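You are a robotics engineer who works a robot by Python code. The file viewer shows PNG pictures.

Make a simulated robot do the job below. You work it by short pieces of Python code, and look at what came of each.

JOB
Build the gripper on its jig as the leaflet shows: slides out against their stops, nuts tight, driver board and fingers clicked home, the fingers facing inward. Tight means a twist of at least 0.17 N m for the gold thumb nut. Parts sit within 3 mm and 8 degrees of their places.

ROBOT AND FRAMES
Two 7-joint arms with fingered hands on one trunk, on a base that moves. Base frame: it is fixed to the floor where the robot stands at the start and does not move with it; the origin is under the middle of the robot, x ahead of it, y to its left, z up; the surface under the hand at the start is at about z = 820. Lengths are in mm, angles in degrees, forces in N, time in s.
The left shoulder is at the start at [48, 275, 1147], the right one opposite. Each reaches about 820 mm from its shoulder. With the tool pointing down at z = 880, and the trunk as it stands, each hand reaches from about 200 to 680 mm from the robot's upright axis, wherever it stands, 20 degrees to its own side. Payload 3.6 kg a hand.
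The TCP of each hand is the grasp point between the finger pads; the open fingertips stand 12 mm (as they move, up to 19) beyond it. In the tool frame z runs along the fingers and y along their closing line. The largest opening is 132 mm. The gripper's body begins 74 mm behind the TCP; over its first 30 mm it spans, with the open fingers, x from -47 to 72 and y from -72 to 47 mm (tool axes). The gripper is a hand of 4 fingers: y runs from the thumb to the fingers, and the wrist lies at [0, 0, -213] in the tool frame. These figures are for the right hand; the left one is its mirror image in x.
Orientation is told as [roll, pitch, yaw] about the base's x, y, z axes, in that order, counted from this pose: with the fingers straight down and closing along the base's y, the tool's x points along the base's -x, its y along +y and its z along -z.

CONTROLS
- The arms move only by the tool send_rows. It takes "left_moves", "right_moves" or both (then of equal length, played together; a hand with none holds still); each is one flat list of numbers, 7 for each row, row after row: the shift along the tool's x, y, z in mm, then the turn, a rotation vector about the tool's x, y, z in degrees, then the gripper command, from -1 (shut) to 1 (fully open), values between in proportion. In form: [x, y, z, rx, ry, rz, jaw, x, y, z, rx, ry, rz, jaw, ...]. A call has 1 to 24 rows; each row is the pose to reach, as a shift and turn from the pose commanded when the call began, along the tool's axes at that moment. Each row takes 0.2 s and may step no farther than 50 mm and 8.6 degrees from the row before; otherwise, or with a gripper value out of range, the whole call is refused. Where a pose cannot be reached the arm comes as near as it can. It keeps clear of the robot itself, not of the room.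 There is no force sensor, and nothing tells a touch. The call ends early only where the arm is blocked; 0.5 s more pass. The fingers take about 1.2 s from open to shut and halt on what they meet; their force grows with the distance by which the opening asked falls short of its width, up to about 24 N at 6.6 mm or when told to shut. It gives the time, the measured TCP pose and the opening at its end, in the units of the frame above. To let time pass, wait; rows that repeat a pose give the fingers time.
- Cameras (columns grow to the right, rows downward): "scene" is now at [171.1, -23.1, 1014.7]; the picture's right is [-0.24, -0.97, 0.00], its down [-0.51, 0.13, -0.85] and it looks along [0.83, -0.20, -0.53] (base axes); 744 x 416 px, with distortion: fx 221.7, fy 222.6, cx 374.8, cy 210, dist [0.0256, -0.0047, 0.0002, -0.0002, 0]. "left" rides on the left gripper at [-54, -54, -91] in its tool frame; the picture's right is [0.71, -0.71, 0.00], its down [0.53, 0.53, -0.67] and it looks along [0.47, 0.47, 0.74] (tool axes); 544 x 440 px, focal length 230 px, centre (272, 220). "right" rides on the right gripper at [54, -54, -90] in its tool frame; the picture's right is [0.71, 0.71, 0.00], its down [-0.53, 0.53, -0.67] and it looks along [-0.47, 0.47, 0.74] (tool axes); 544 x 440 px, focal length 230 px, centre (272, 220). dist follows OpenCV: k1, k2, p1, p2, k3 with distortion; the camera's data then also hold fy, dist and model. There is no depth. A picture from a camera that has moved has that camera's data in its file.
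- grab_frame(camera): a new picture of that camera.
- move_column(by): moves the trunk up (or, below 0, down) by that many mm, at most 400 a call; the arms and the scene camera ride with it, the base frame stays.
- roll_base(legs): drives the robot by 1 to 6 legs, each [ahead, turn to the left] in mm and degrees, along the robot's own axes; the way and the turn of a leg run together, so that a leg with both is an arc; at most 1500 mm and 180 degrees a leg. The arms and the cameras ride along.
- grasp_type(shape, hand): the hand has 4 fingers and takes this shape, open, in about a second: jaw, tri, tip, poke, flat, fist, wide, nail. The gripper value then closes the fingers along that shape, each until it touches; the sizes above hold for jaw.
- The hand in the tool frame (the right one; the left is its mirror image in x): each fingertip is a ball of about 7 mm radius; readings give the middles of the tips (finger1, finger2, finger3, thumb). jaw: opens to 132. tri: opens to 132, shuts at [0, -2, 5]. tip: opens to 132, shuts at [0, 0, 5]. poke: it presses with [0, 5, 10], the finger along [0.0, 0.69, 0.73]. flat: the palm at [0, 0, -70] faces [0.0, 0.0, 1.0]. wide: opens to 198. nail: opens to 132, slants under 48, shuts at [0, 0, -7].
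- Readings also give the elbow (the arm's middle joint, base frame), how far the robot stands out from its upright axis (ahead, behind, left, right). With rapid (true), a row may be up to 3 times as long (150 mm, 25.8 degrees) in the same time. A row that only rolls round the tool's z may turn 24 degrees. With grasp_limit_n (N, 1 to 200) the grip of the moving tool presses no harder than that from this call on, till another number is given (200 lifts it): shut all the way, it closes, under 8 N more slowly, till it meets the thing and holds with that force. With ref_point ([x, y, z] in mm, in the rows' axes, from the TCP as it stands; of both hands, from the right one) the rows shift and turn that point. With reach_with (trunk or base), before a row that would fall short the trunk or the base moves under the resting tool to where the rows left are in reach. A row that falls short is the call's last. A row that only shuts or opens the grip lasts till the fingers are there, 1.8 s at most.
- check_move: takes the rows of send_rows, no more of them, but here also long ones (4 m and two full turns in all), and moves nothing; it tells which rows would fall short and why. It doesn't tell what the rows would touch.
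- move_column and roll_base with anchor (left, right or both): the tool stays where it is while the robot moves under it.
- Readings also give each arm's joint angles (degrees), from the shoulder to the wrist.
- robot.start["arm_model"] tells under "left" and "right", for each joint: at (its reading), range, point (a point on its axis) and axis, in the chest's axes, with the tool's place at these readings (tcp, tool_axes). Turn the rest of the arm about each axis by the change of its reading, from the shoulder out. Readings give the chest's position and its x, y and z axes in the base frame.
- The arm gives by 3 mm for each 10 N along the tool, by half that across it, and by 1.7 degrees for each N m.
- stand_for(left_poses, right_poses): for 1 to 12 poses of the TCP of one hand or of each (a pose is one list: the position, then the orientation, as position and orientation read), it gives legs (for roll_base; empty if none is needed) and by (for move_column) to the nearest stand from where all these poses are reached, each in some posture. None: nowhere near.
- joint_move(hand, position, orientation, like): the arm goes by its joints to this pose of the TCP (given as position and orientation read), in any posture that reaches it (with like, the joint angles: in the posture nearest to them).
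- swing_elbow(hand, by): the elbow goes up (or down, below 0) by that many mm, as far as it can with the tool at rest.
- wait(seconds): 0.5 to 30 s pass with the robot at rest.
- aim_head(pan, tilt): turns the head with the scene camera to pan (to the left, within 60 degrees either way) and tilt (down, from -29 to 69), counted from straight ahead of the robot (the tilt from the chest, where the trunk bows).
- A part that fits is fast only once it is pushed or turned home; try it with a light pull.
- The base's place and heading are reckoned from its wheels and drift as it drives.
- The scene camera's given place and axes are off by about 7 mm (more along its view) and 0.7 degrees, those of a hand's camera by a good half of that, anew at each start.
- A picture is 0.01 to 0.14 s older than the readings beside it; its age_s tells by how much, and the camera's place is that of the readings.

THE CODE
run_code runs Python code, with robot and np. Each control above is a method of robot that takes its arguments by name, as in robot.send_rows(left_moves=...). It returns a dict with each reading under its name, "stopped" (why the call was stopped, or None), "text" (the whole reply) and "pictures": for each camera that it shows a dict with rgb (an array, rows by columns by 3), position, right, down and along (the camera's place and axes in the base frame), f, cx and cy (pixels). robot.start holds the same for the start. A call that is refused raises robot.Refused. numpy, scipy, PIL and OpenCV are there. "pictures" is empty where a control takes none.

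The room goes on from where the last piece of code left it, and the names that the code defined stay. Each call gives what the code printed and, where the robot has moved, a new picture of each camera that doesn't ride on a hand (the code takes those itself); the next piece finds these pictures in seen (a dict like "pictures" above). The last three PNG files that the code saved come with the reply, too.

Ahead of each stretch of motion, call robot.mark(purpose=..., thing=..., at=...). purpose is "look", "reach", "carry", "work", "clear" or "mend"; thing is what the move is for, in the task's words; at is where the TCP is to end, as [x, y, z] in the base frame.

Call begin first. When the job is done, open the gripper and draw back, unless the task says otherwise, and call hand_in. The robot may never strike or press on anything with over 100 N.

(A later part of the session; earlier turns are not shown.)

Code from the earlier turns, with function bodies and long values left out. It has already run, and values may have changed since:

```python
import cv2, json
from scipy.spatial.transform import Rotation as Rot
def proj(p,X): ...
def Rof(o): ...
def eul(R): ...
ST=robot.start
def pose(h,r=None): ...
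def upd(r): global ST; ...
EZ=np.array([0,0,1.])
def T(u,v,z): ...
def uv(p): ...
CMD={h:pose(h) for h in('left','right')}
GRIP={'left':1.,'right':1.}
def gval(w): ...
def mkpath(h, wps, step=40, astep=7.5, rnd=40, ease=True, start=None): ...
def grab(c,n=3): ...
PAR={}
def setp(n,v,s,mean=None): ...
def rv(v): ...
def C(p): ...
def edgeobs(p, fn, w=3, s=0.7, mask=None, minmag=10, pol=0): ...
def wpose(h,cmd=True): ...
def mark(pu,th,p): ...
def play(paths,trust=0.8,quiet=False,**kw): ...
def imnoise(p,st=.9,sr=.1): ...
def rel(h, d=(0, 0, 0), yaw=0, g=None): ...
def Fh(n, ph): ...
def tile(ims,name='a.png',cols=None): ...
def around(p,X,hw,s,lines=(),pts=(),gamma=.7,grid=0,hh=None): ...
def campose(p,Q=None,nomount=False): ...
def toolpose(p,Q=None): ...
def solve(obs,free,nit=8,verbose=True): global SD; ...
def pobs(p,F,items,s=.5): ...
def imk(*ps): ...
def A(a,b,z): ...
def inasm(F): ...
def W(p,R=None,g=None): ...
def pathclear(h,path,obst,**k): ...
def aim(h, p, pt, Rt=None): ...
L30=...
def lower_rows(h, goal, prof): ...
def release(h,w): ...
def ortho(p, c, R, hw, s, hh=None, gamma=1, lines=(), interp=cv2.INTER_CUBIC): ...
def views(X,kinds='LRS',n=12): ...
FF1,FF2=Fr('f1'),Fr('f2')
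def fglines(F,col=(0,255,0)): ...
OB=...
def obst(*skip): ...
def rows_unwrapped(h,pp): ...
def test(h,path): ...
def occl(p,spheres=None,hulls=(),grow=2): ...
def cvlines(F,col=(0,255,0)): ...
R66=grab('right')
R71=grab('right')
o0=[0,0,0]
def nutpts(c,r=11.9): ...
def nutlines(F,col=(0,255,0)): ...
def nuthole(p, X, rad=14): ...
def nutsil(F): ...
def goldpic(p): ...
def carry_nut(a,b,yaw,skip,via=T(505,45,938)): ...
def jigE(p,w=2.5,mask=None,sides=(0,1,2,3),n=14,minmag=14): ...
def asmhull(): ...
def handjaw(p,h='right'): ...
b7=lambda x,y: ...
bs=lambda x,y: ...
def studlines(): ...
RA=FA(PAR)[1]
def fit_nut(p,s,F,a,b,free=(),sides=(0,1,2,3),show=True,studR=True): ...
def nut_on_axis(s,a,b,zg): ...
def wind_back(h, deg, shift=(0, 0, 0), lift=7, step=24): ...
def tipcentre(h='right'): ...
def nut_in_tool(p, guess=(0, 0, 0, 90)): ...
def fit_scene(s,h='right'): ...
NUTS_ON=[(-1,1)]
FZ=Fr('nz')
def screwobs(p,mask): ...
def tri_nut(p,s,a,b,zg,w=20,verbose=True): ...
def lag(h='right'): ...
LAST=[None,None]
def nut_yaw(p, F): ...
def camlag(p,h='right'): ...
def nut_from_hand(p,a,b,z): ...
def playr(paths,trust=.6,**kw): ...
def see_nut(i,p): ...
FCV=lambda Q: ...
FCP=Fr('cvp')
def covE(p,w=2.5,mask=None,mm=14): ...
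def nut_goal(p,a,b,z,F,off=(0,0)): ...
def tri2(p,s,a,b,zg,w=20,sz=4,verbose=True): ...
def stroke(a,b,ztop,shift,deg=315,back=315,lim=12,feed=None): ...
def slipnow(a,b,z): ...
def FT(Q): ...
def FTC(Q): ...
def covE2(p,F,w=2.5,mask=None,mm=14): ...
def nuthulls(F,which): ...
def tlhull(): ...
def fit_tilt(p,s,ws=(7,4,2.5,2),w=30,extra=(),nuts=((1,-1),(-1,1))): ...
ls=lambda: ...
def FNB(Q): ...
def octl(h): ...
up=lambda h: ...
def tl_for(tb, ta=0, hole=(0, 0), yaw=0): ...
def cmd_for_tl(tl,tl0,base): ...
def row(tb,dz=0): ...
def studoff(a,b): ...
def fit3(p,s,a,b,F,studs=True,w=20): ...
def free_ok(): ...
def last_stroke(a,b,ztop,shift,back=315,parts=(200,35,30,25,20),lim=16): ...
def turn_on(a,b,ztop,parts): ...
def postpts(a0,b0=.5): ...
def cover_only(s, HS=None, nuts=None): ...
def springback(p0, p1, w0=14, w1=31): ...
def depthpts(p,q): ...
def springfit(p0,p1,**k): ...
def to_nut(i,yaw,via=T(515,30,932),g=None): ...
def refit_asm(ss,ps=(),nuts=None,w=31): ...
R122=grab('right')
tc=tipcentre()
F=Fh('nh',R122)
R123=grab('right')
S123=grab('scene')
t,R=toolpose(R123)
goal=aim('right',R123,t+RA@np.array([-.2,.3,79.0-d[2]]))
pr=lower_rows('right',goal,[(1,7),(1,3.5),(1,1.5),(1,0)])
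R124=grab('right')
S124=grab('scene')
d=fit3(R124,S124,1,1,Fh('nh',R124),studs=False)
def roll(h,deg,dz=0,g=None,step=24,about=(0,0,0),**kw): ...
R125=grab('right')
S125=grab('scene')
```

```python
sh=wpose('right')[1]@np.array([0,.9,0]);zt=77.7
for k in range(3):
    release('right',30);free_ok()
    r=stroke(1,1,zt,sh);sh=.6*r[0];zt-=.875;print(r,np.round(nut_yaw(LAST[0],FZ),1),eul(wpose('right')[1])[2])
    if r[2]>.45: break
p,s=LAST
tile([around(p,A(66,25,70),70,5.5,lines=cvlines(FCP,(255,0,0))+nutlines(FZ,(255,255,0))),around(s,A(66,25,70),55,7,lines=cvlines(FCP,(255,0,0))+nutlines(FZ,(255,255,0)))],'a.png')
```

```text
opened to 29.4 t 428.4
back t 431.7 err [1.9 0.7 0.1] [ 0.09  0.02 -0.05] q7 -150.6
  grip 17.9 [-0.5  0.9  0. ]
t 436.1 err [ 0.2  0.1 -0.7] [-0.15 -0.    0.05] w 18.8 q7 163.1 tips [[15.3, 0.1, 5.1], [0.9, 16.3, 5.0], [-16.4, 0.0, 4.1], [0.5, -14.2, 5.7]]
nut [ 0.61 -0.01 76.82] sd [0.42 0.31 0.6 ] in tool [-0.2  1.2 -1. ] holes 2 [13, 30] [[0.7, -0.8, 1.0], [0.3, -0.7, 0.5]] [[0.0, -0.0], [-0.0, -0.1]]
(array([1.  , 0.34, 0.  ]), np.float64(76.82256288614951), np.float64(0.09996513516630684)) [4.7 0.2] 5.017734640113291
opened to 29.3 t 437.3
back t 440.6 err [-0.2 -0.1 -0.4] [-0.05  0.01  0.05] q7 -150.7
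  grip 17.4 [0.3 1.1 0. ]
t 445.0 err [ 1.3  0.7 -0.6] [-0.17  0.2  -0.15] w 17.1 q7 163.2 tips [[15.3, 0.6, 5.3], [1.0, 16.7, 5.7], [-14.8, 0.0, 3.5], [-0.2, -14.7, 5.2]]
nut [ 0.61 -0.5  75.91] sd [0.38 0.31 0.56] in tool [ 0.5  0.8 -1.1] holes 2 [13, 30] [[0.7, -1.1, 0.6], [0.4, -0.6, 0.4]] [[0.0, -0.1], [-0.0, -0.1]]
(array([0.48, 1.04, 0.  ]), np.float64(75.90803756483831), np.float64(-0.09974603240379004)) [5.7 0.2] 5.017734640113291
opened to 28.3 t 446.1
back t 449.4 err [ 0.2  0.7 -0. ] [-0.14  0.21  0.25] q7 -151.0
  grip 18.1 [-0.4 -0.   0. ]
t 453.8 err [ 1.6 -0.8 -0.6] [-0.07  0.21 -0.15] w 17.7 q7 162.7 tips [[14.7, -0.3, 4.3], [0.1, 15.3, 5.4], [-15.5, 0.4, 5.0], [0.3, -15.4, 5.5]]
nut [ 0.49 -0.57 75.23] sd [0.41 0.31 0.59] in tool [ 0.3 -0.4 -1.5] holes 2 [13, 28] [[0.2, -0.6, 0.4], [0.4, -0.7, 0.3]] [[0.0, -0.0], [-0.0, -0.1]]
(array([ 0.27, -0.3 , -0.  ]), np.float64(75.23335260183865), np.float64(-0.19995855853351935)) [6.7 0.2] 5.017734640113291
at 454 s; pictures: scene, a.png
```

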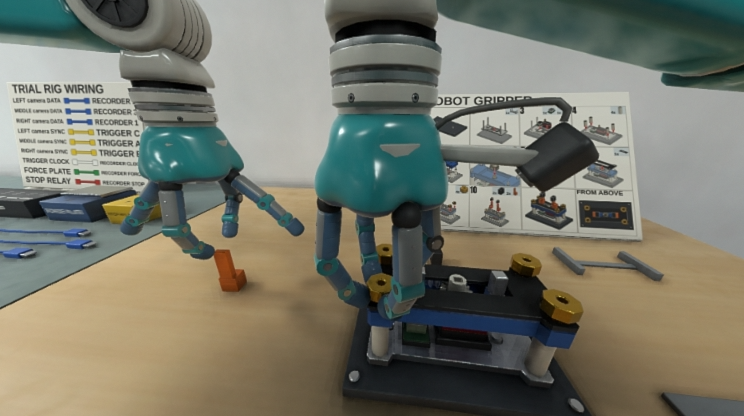

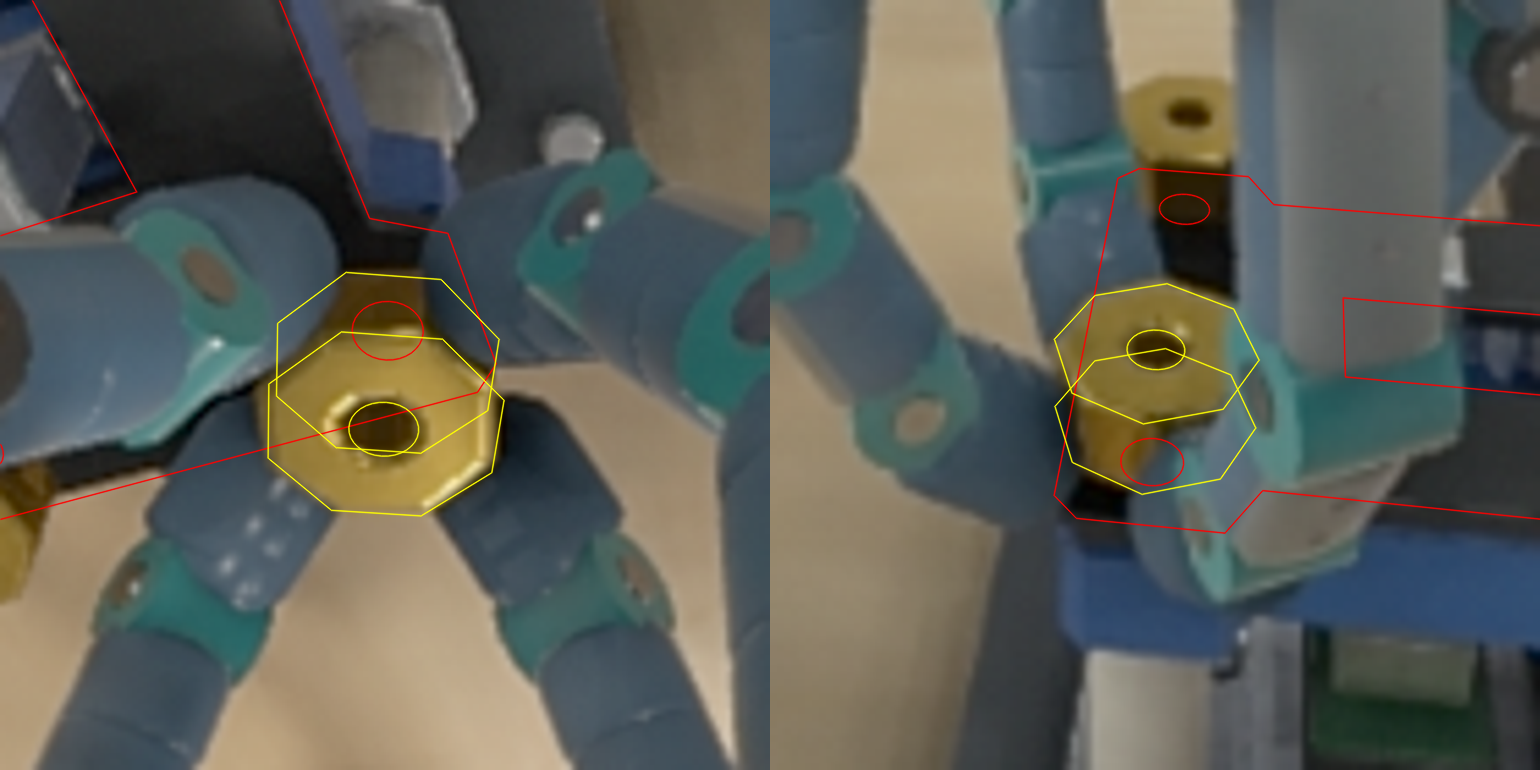

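```python
release('right',30);free_ok()
print(last_stroke(1,1,75.2,.6*r[0],back=316,parts=(245,20),lim=200))
p,s=LAST
tile([around(p,A(66,25,74),45,8.5),around(s,A(66,25,70),55,7,lines=cvlines(FCP,(255,0,0)))],'a.png')
```

```text
opened to 30.3 t 454.8
back t 458.0 err [ 1.2  0.4 -0.4] [-0.3   0.34  0.05] q7 -151.9
grip 12.9 [0.2 0.4 0. ] lag -0.25
[1.5 0.4 7.4]
t 461.7 err [ 0.7  0.3 -1.3] [0.02 0.3  0.15] w 13.6 q7 91.8 tips [[12.1, -0.1, 3.5], [0.3, 11.1, 4.1], [-11.7, 0.2, 4.2], [1.0, -11.3, 4.7]]
  lag 0.15 slip -1.9 [-0.4  0.2 30.8]
True
at 462 s; pictures: scene, a.png
```

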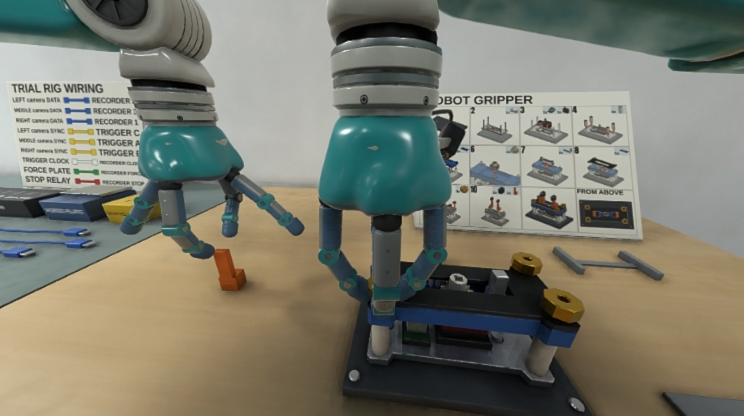

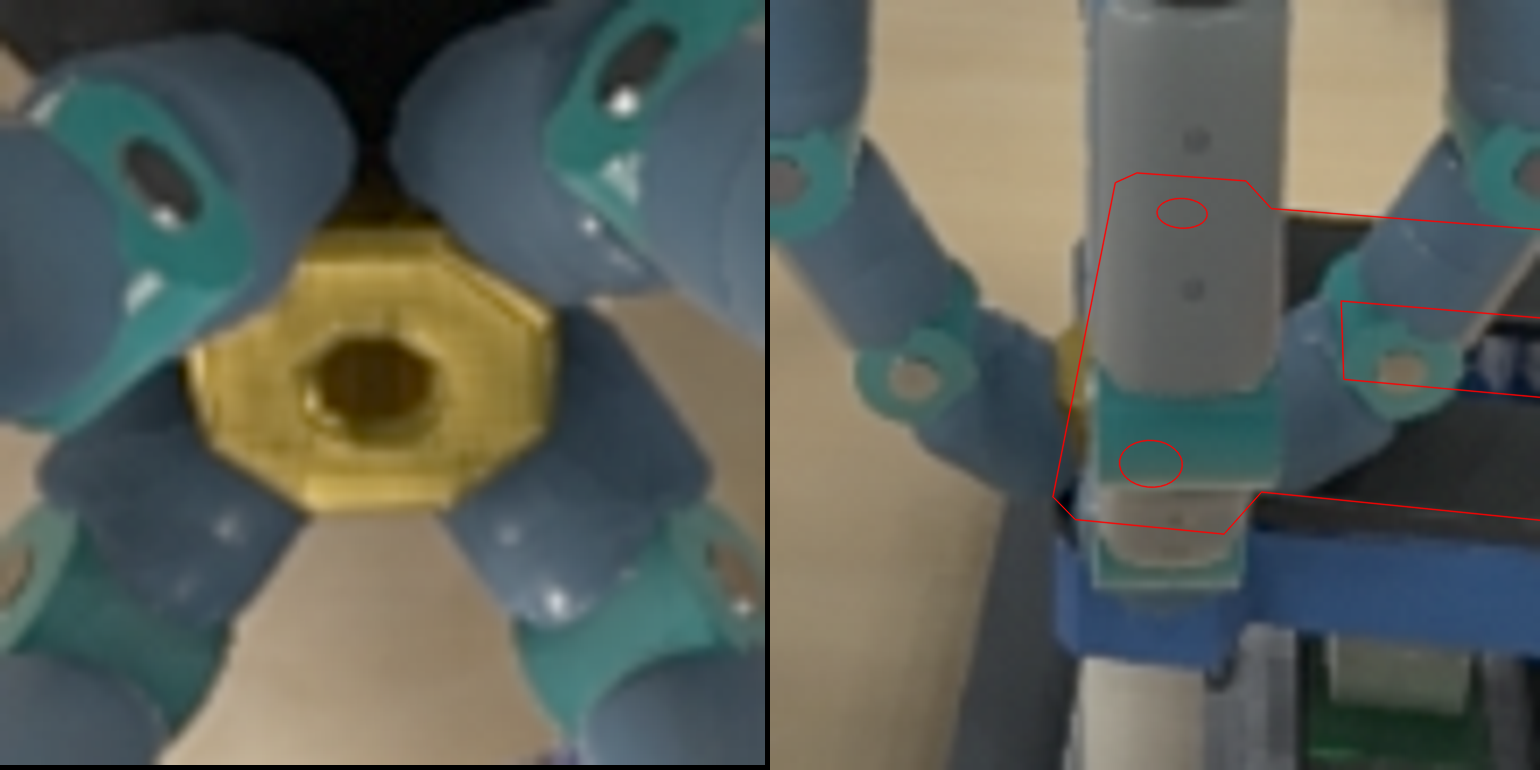

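```python
pA=LAST[0]
roll('right',25,dz=-.4);s1=slipnow(1,1,74.6);print(lag(),s1)
p,s=LAST;tri2(p,s,1,1,74.6,12,sz=.3)
tile([around(pA,A(66,25,74),45,8.5),around(p,A(66,25,74),45,8.5)],'a.png')
```

```text
t 462.9 err [ 0.7  0.3 -1.3] [-0.13  0.07  0.25] w 13.7 q7 116.8 tips [[12.1, -0.1, 3.5], [0.3, 11.1, 4.1], [-11.7, 0.2, 4.2], [1.0, -11.3, 4.7]]
0.2517599200852453 (np.float64(2.850938821812484), np.float64(0.23816154999854278), np.float64(9.194997941763127))
nut [ 0.39 -2.58 74.35] sd [0.24 0.31 0.26] in tool [ 0.7 -0.5 -3.6] holes 2 [11, 28] [[0.8, -0.6, -1.3], [0.4, -0.8, 0.6]] [[0.1, 0.1], [0.0, -0.9]]
at 463 s; pictures: scene, a.png
```

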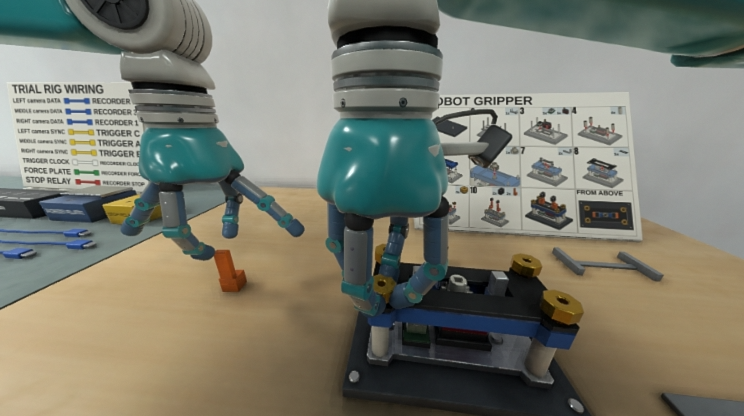

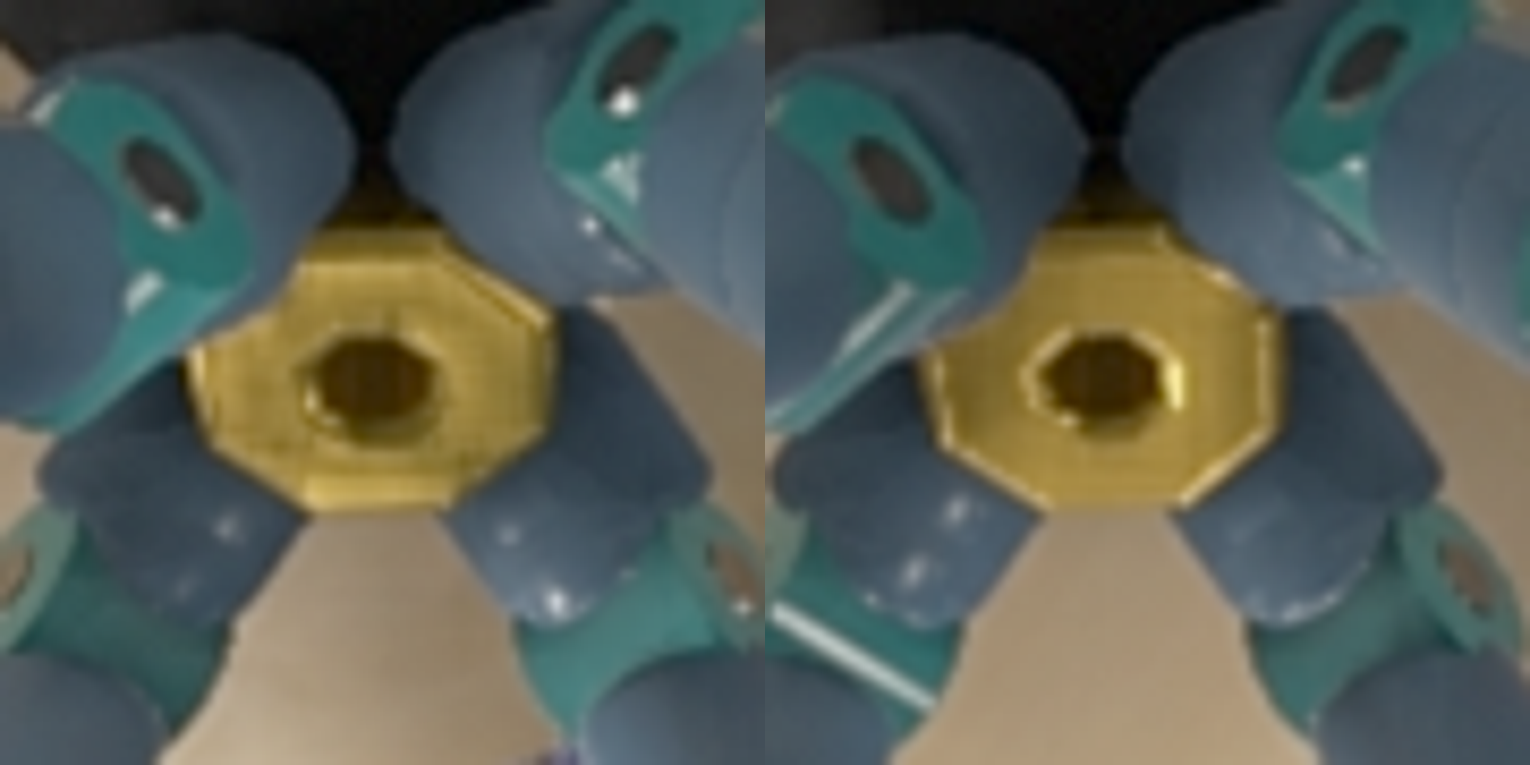

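```python
pA=LAST[0]
roll('right',20,dz=-.6);s1=slipnow(1,1,74.6);print(lag(),s1)
p,s=LAST
tile([around(pA,A(66,25,74),45,8.5),around(p,A(66,25,74),45,8.5)],'a.png')
```

```text
t 463.7 err [ 0.6 -0.4 -1.3] [-0.02  0.14  0.15] w 13.7 q7 136.9 tips [[12.1, -0.1, 3.5], [0.3, 11.1, 4.1], [-11.7, 0.2, 4.2], [1.0, -11.3, 4.7]]
0.15171396753782326 (np.float64(3.2951194049414063), np.float64(0.28200346884156724), np.float64(34.372223576682835))
at 464 s; pictures: scene, a.png
```

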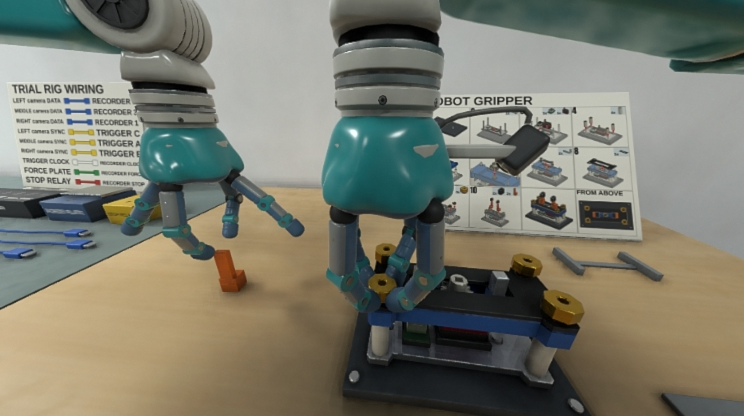

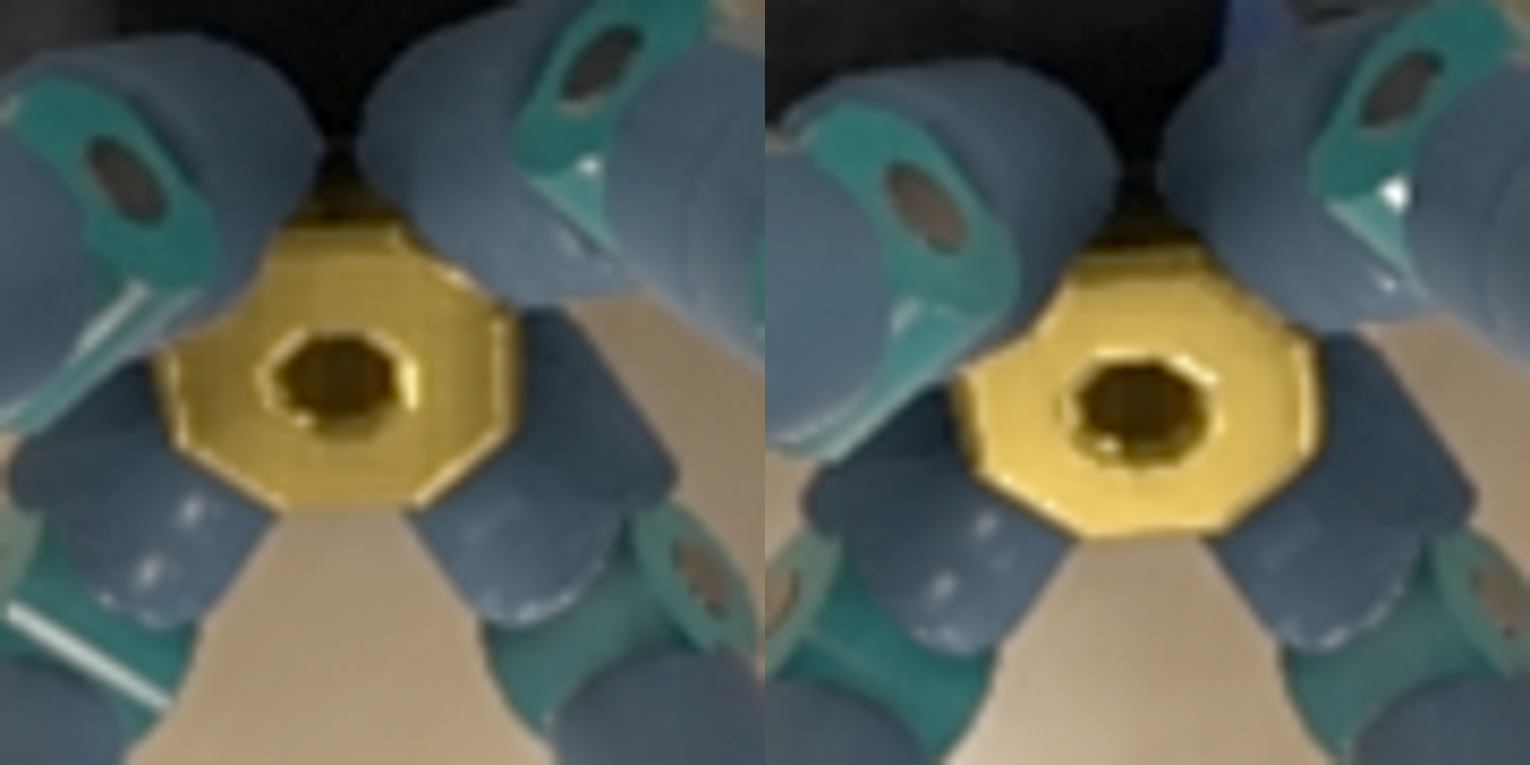

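```python
pA=LAST[0];ims=[around(pA,A(66,25,74),40,6.4)]
for k in range(2):
    roll('right',14,dz=-.2);s1=slipnow(1,1,74.6);print(lag(),s1);ims.append(around(LAST[0],A(66,25,74),40,6.4))
    if s1[0]>9 or lag()>.5: break
tile(ims,'a.png')
```

```text
t 464.3 err [ 0.5 -0.1 -0.7] [0.17 0.29 0.45] w 13.7 q7 150.5 tips [[12.1, -0.1, 3.5], [0.3, 11.1, 4.1], [-11.0, 0.6, 3.9], [1.0, -11.3, 4.7]]
0.4513538658969772 (np.float64(3.584425678674169), np.float64(0.23577169436034315), np.float64(20.958247835032974))
t 465.0 err [ 0.5  0.1 -1. ] [-0.16  0.2   0.15] w 13.5 q7 164.7 tips [[12.1, -0.1, 3.5], [0.3, 11.1, 4.1], [-12.1, 0.1, 4.3], [1.0, -11.3, 4.7]]
0.15199218719717641 (np.float64(4.732926663732318), np.float64(0.2897186677296847), np.float64(7.930068688153085))
at 465 s; pictures: scene, a.png
```

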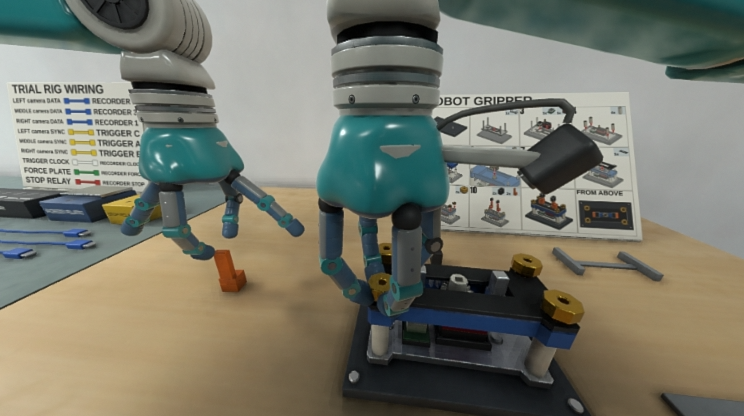

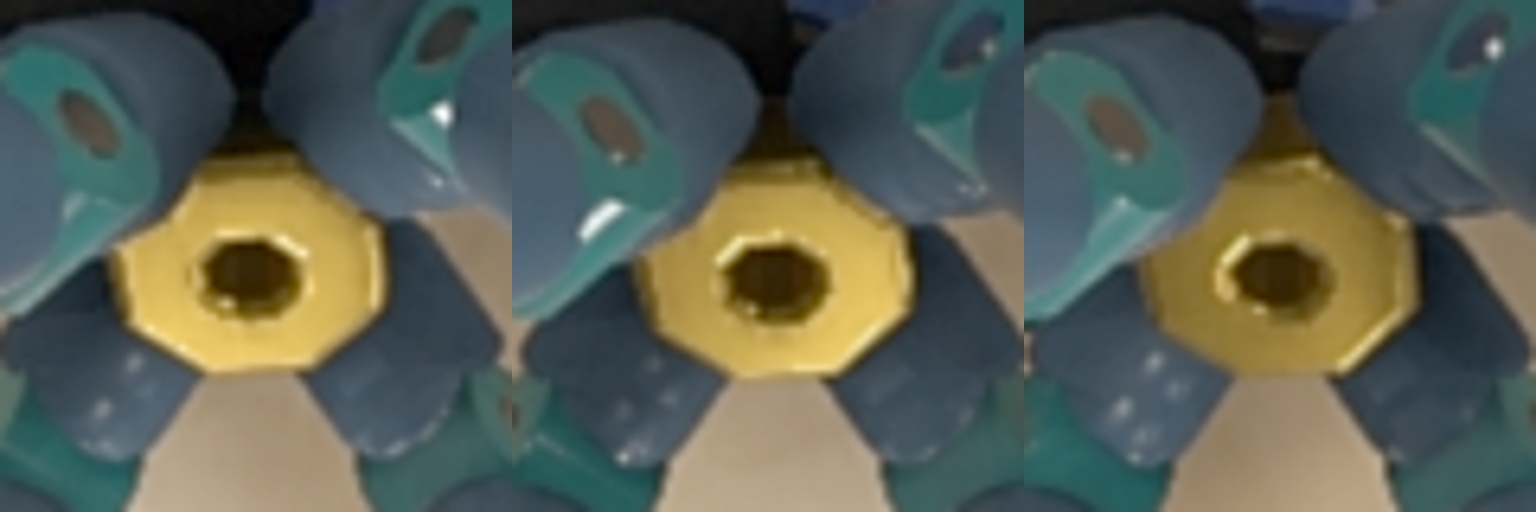

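```python
upd(robot.wait(seconds=.5));R126=grab('right');imnoise(R126)
release('right',28);print(ST['right_fingertips'],lag(),uv(pose('right')[0]-CMD['right'][0]))
R127=grab('right');S127=grab('scene');imnoise(R127);imnoise(S127)
springfit(R126,R127);tri2(R127,S127,1,1,74.5,28,sz=1);print(nut_yaw(R127,FZ))
tile([around(R126,A(66,25,74),45,8.5),around(R127,A(66,25,74),45,8.5)],'a.png')
```

```text
opened to 28.6 t 467.2
[[19.2, -0.1, 4.9], [0.0, 20.4, 4.9], [-19.6, -0.3, 5.6], [-0.5, -20.5, 4.8]] -0.3482181899261258 [ 0.32 -0.1  -0.48]
256 shift uvz [-0.62 -0.08  1.03] rot [-0.05 -0.01 -0.53] sd [0.07 0.03 0.05 0.   0.   0.  ] res 0.04
nut [ 0.66 -0.08 75.06] sd [0.37 0.28 0.48] in tool [ 0.3  0.7 -0.4] holes 2 [14, 30] [[1.0, -0.7, 0.3], [0.3, -0.6, 0.5]] [[0.0, -0.1], [-0.1, -0.1]]
(np.float64(14.733800688013005), np.float64(0.28929847682126675))
at 467 s; pictures: scene, a.png
```

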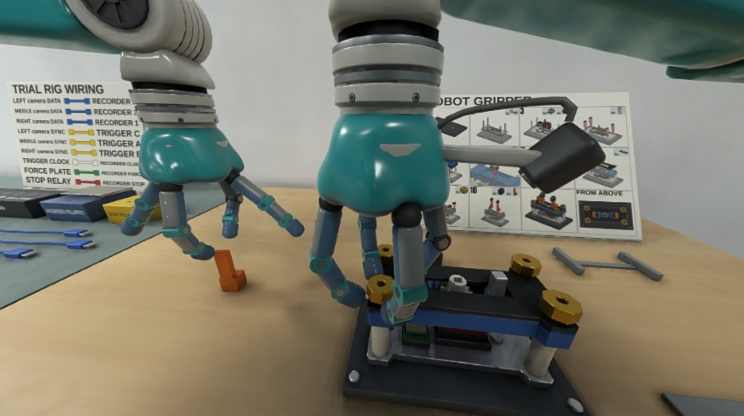

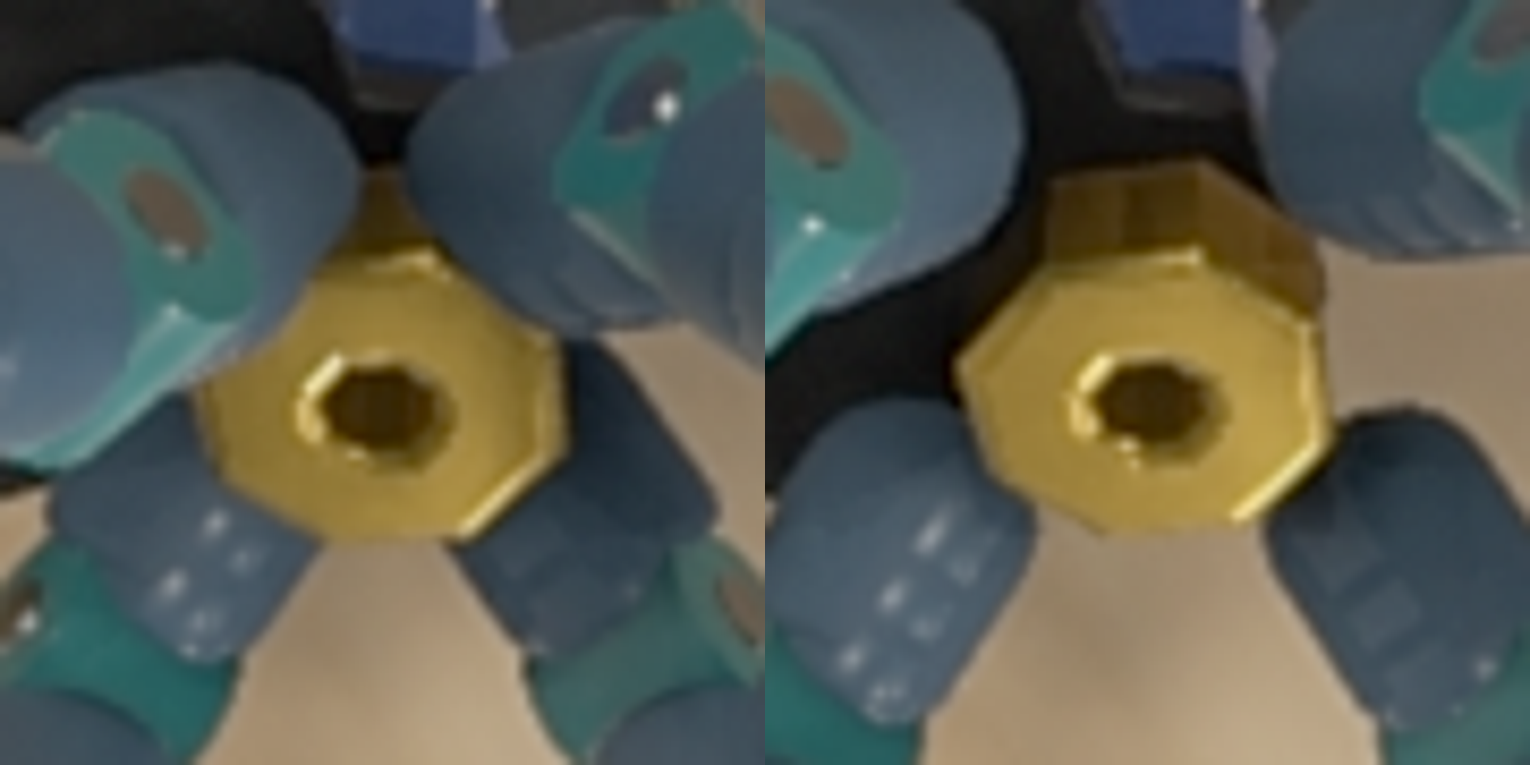

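```python
NUTS_ON.append((1,1));OB['nD']=nutpts(A(66.05,25,74.5))
print(PAR['fg'],PAR['f1'],PAR['f2'])
U_=T(1,0,0);V_=T(0,1,0);up_=(U_*.53+EZ)/np.hypot(.53,1);RL=np.c_[-V_,up_,np.cross(-V_,up_)]
def leafpt(v,z): return T(811+(z-824)*.53,v,z)
print(views(leafpt(-60,860),'LR',10));print(views(leafpt(40,860),'LR',10));print(views(T(696,173,835),'LR',10));print(views(T(443,-243,835),'LR',10))
```

```text
[ 9.67 10.1  21.39  2.27  9.87  7.38 60.84] [729.82 219.29 820.27 164.83] [ 441.61  -32.32  820.36 -130.19]
[(183, 'R71'), (183, 'R72'), (193, 'R66'), (236, 'R2'), (391, 'R113'), (395, 'R112'), (396, 'R28'), (425, 'R83'), (425, 'R84'), (427, 'R82')]
[(259, 'R2'), (363, 'R113'), (367, 'R112'), (392, 'R43'), (392, 'R57'), (400, 'R95'), (401, 'R94'), (403, 'R83'), (403, 'R84'), (404, 'R61')]
[(133, 'R25'), (140, 'R24'), (188, 'R27'), (188, 'R28'), (211, 'L30'), (216, 'R26'), (228, 'R101'), (228, 'R96'), (229, 'R102'), (232, 'L55')]
[(170, 'R121'), (170, 'R122'), (182, 'R120'), (358, 'R0'), (492, 'R61'), (519, 'R74')]
at 467 s; pictures: none, as the robot has not moved
```

```python
tile([ortho(R71,leafpt(-75,868),RL,150,5.2,hh=48),ortho(R66,leafpt(-75,868),RL,150,5.2,hh=48),ortho(S127,leafpt(-75,868),RL,150,5.2,hh=48)],'a.png',cols=1)
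tile([around(globals()[k],T(696,173,835),40,5,gamma=.5) for k in['R25','R24','R27','R28']]+[around(globals()[k],T(443,-243,835),40,5,gamma=.5) for k in['R121','R122','R120']]+[around(L30,T(696,173,835),40,5,gamma=.5)],'b.png',cols=4)
```

```text
at 467 s; pictures: a.png, b.png
```

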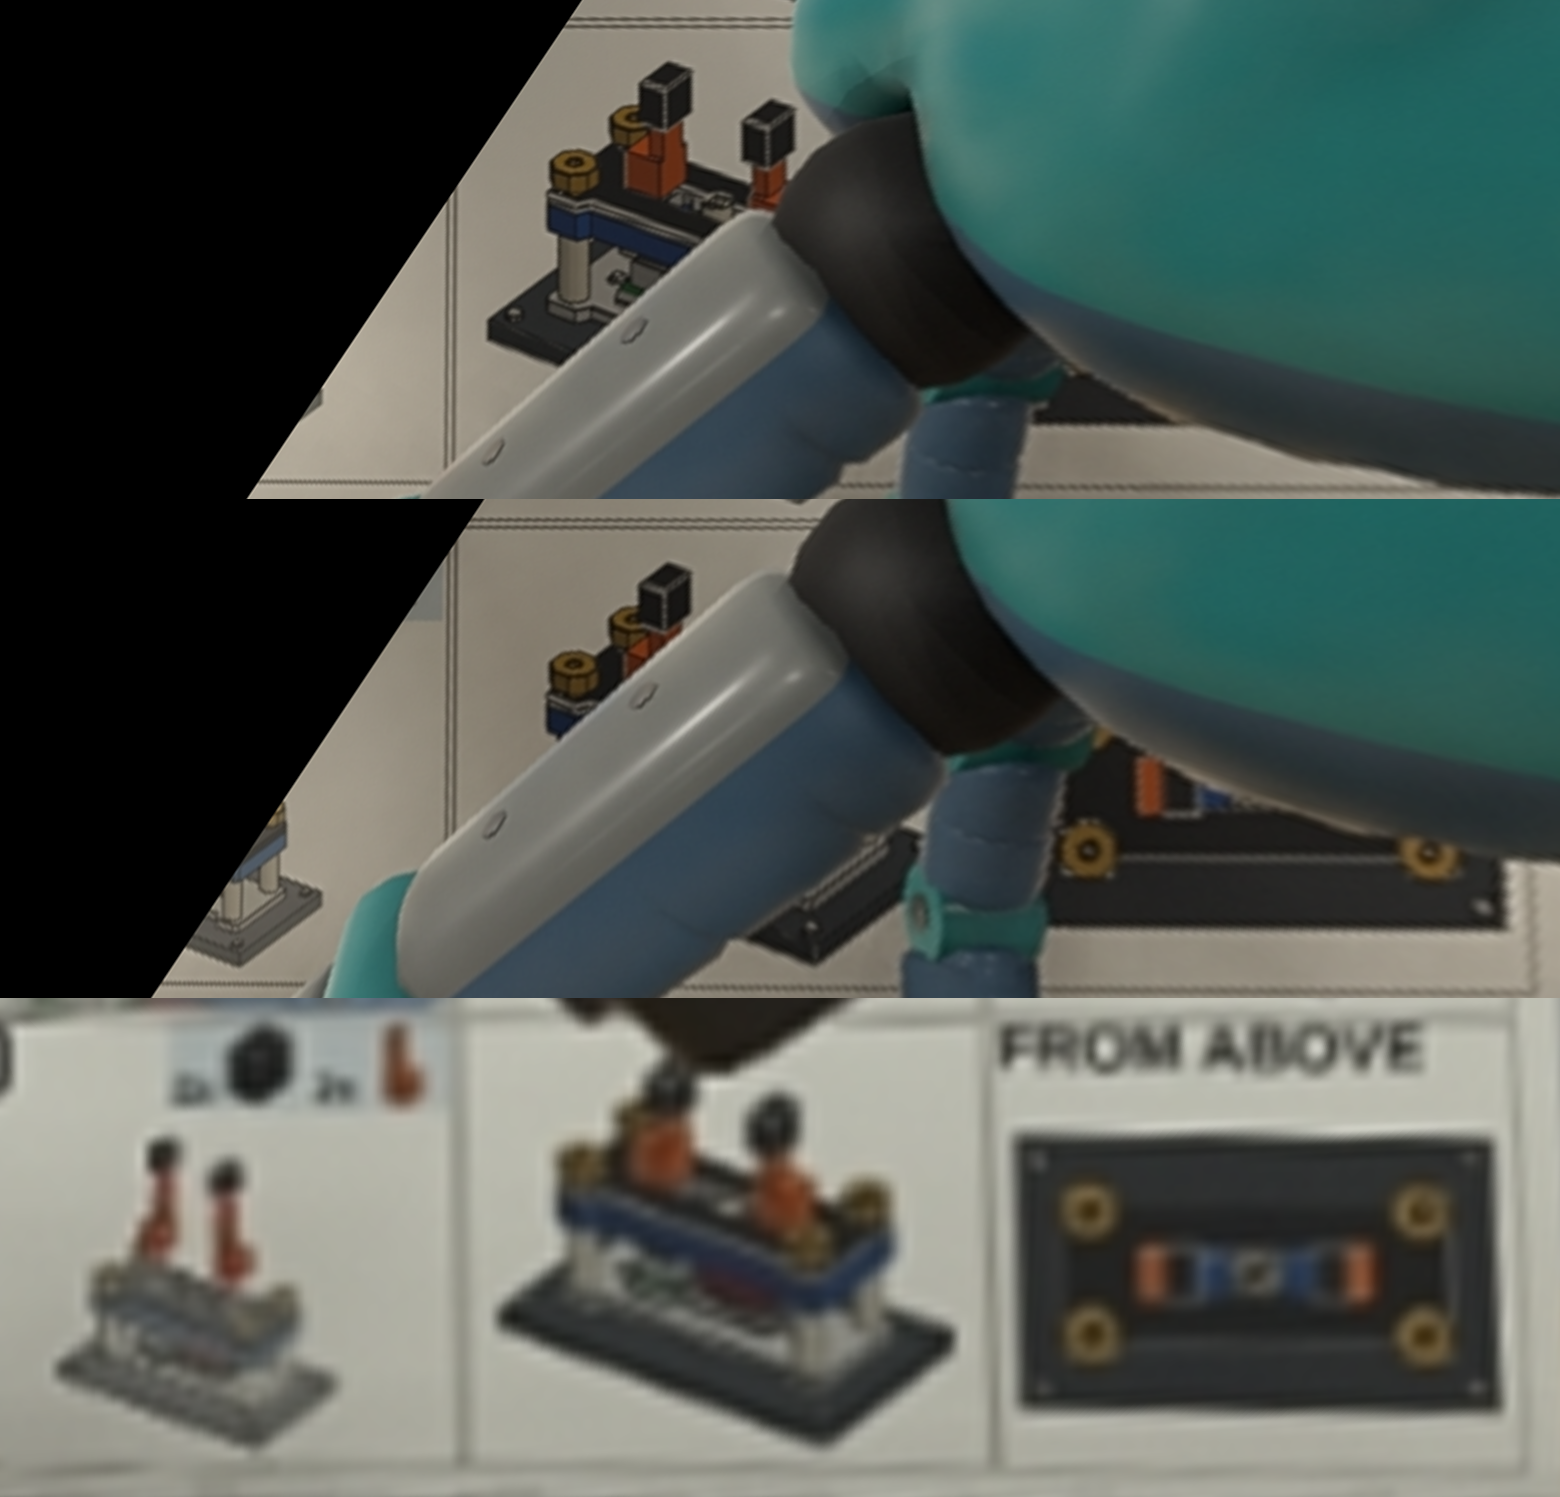

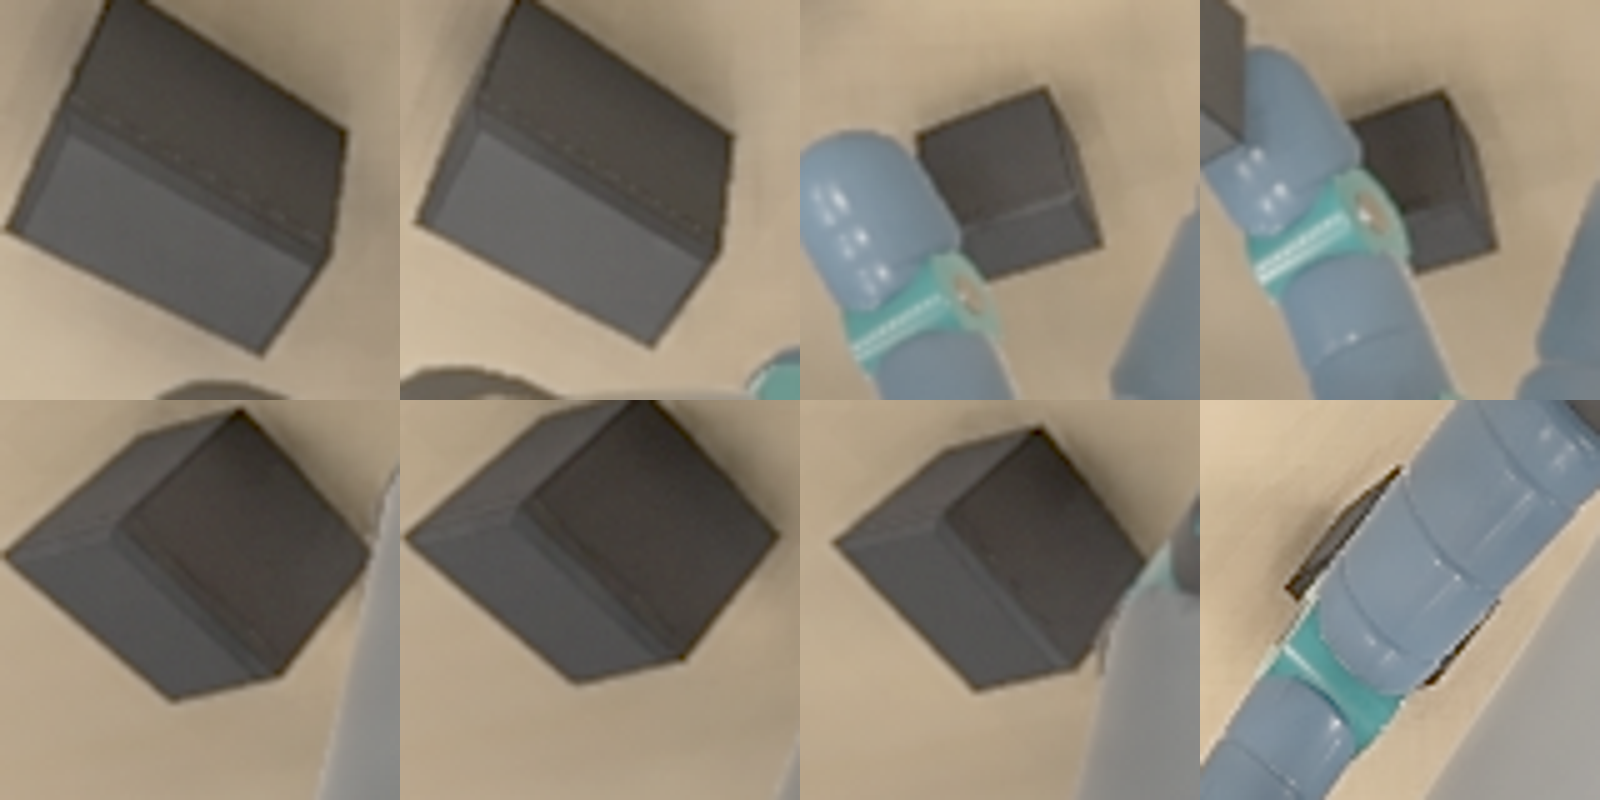

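```python
OB['post1']=postpts(34.7);OB['post2']=postpts(-34)
c2,R2=FF2(PAR);t0,R0w=wpose('right');y0=eul(R0w)[2];f=lambda x:Rof([0,0,y0+(49.8-y0)*x])
hov=c2+(60.84+17)*EZ
first=W(t0+10*EZ,f(0),GRIP['right'])
pr=[first]+mkpath('right',[W(t0+26*EZ,f(.05)),W(t0+T(-45,-40,24),f(.4),gval(40)),W(hov+T(8,10,14),f(.95),gval(40)),W(hov,f(1),gval(40))],step=30,astep=8.3,rnd=20,start=first[:2])
print(len(pr),test('right',pr),pathclear('right',pr,obst(),shape='jaw'))
low=[W(c2+z*EZ,f(1),gval(40)) for z in(55,35,17)]
print(test('right',pr+low),pathclear('right',low,obst('f2'),shape='jaw'))
up=[W(c2+T(10,5,45),f(1),-.7),W(c2+T(25,12,85),f(1.1),-.7),W(A(20,45,110),f(1.3),-.7),W(A(35,0,95),Rof([0,0,69.7]),-.7),W(A(35,0,76),Rof([0,0,69.7]),-.7)]
print(robot.check_move(right_moves=rows_unwrapped('right',pr[::2]+low+up))['text'])
```

```text
9 every row is in reach [ 2.5 13.4 13.9 15.7 31.6 35.1 24.2 15.3 13.5]
every row is in reach [33.7 34.2 34.2]
every row is in reach
right fingertips at the last pose, as now bent (base frame): [[588.0, -2.0, 910.0], [575.0, 24.0, 910.0], [602.0, 36.0, 908.0], [614.0, 10.0, 909.0]]
at 467 s; pictures: scene
```

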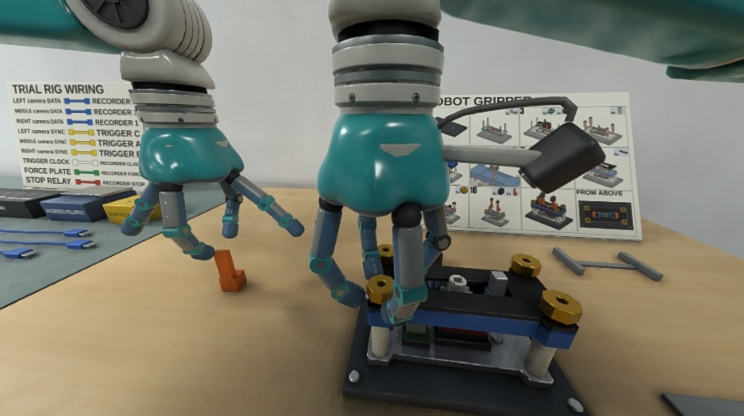

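```python
mark('reach','orange finger',c2+17*EZ)
play({'right':pr},trust=0,grasp_limit_n=14);print(ST['right_fingertips'])
R128=grab('right');S128=grab('scene');imnoise(R128);imnoise(S128)
tile([around(R128,c2+35*EZ,70,5.5,lines=fglines(FF2)),around(S128,A(0,0,35),130,2.96,lines=cvlines(FCP,(255,0,0)))],'a.png')
```

```text
right t 469.4 uvz [424.8 120.5 898.1] eul [-0.  -0.2 49.7] err(uvz) cam [-1.2 -0.2 -0.1] read [-0.   1.2  0. ] [ 0.1 -0.1 -0.1] w 41.5 q [  75   34  -72  140 -100   96  135]
[[27.2, 0.1, 4.7], [0.6, 26.0, 5.6], [-26.1, 0.6, 5.0], [0.4, -27.2, 5.2]]
at 469 s; pictures: scene, a.png
```

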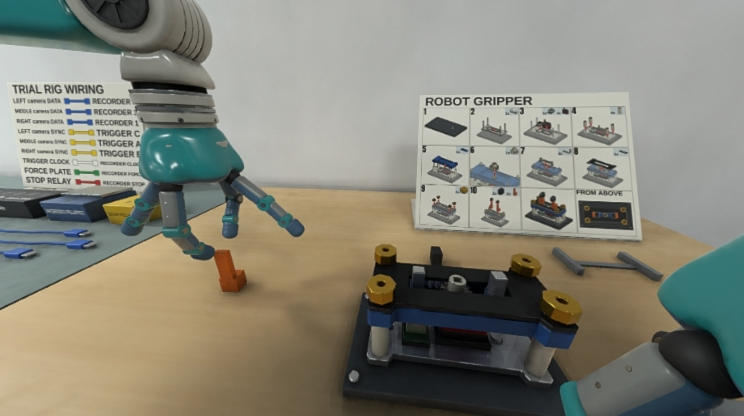

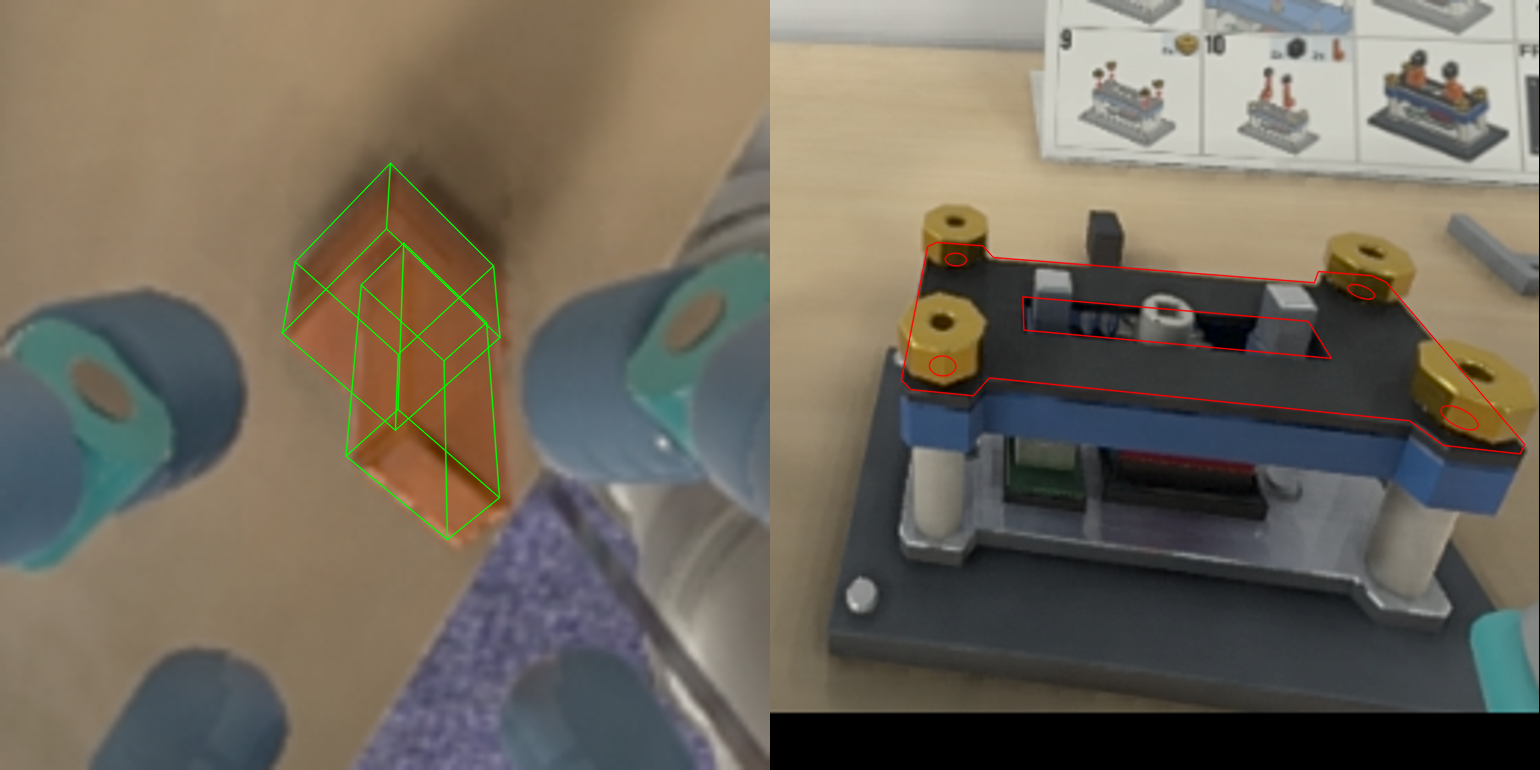

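```python
def boxV(lo,hi): return np.array([[x,y,z] for x in(lo[0],hi[0]) for y in(lo[1],hi[1]) for z in(lo[2],hi[2])],float)
def fgboxes(Q):
    bx_,by,bh,x0,x1,w,H=Q['fg'];return [([-bx_,-by,0],[bx_,by,bh]),([x0,-w,bh],[x1,w,H-2.5])]
def silE(p,F,boxes,w=2.5,mask=None,mm=10,step=2.5,skiptop=(),skipbot=(),s=.6):
    # silhouette edges of a union of boxes
    c,R=F(PAR);t,_=campose(p);tl=R.T@(t-c);B=boxes(PAR);out=[];cam=C(p)
    hull=[cv2.convexHull(proj(cam,c+boxV(*b)@R.T).astype(np.float32)) for b in B]
    for i,(lo,hi) in enumerate(B):
        items=[]
        for ax in range(3):
            j,k=[m for m in range(3) if m!=ax]
            for sj in(0,1):
                for sk in(0,1):
                    fj=(tl[j]>hi[j]) if sj else (tl[j]<lo[j]);fk=(tl[k]>hi[k]) if sk else (tl[k]<lo[k])
                    if fj==fk or (ax!=2 and ((sk and i in skiptop) or (not sk and i in skipbot))): continue
                    n=max(2,int((hi[ax]-lo[ax])/step))
                    for u in (np.arange(n)+.5)/n*.86+.07:
                        fr=np.zeros(3);fr[ax]=u;fr[j]=sj;fr[k]=sk;x=np.array(lo)+fr*(np.array(hi)-lo);q=proj(cam,c+R@x)[0]
                        if any(cv2.pointPolygonTest(hull[m],(float(q[0]),float(q[1])),True)>-2 for m in range(len(B)) if m!=i): continue
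                        items.append((fr,np.eye(3)[ax]))
        if not items: continue
        FR=np.array([a for a,b in items]);DD=np.array([b for a,b in items])
        def fn(Q,t,i=i,FR=FR,DD=DD):
            lo,hi=map(np.array,boxes(Q)[i]);c,R=F(Q);X=c+(lo+FR*(hi-lo))@R.T;return X,X+.1*DD@R.T
        out.append(edgeobs(p,fn,w,s=s,mask=mask,minmag=mm))
    return out
def showE(E,p): return [q for e in E if e.p is p for q in e.U]
setp('f2',PAR['f2'],[.3,.3,.1,1.5])
for w in(3.5,2.5,2):
    E=silE(R128,FF2,fgboxes,w,occl(R128,handjaw(R128)[:-5],(),1),skiptop=(1,),skipbot=(1,));solve(E,['f2']+imk(R128),verbose=False)
t,R=toolpose(R128);c2,R2=FF2(PAR);print(PAR['f2'],PAR[imk(R128)[0]],'in tool',R.T@(c2-t),[len(e.U) for e in E])
tile([around(R128,c2+35*EZ,50,7.5,lines=fglines(FF2),pts=showE(E,R128))],'a.png')
```

```text
[ 441.52  -32.35  820.38 -130.44] [ 0.81  0.28 -1.8  -0.02  0.01 -0.01] in tool [ 0.4  -0.53 75.93] [29, 13]
at 469 s; pictures: a.png
```

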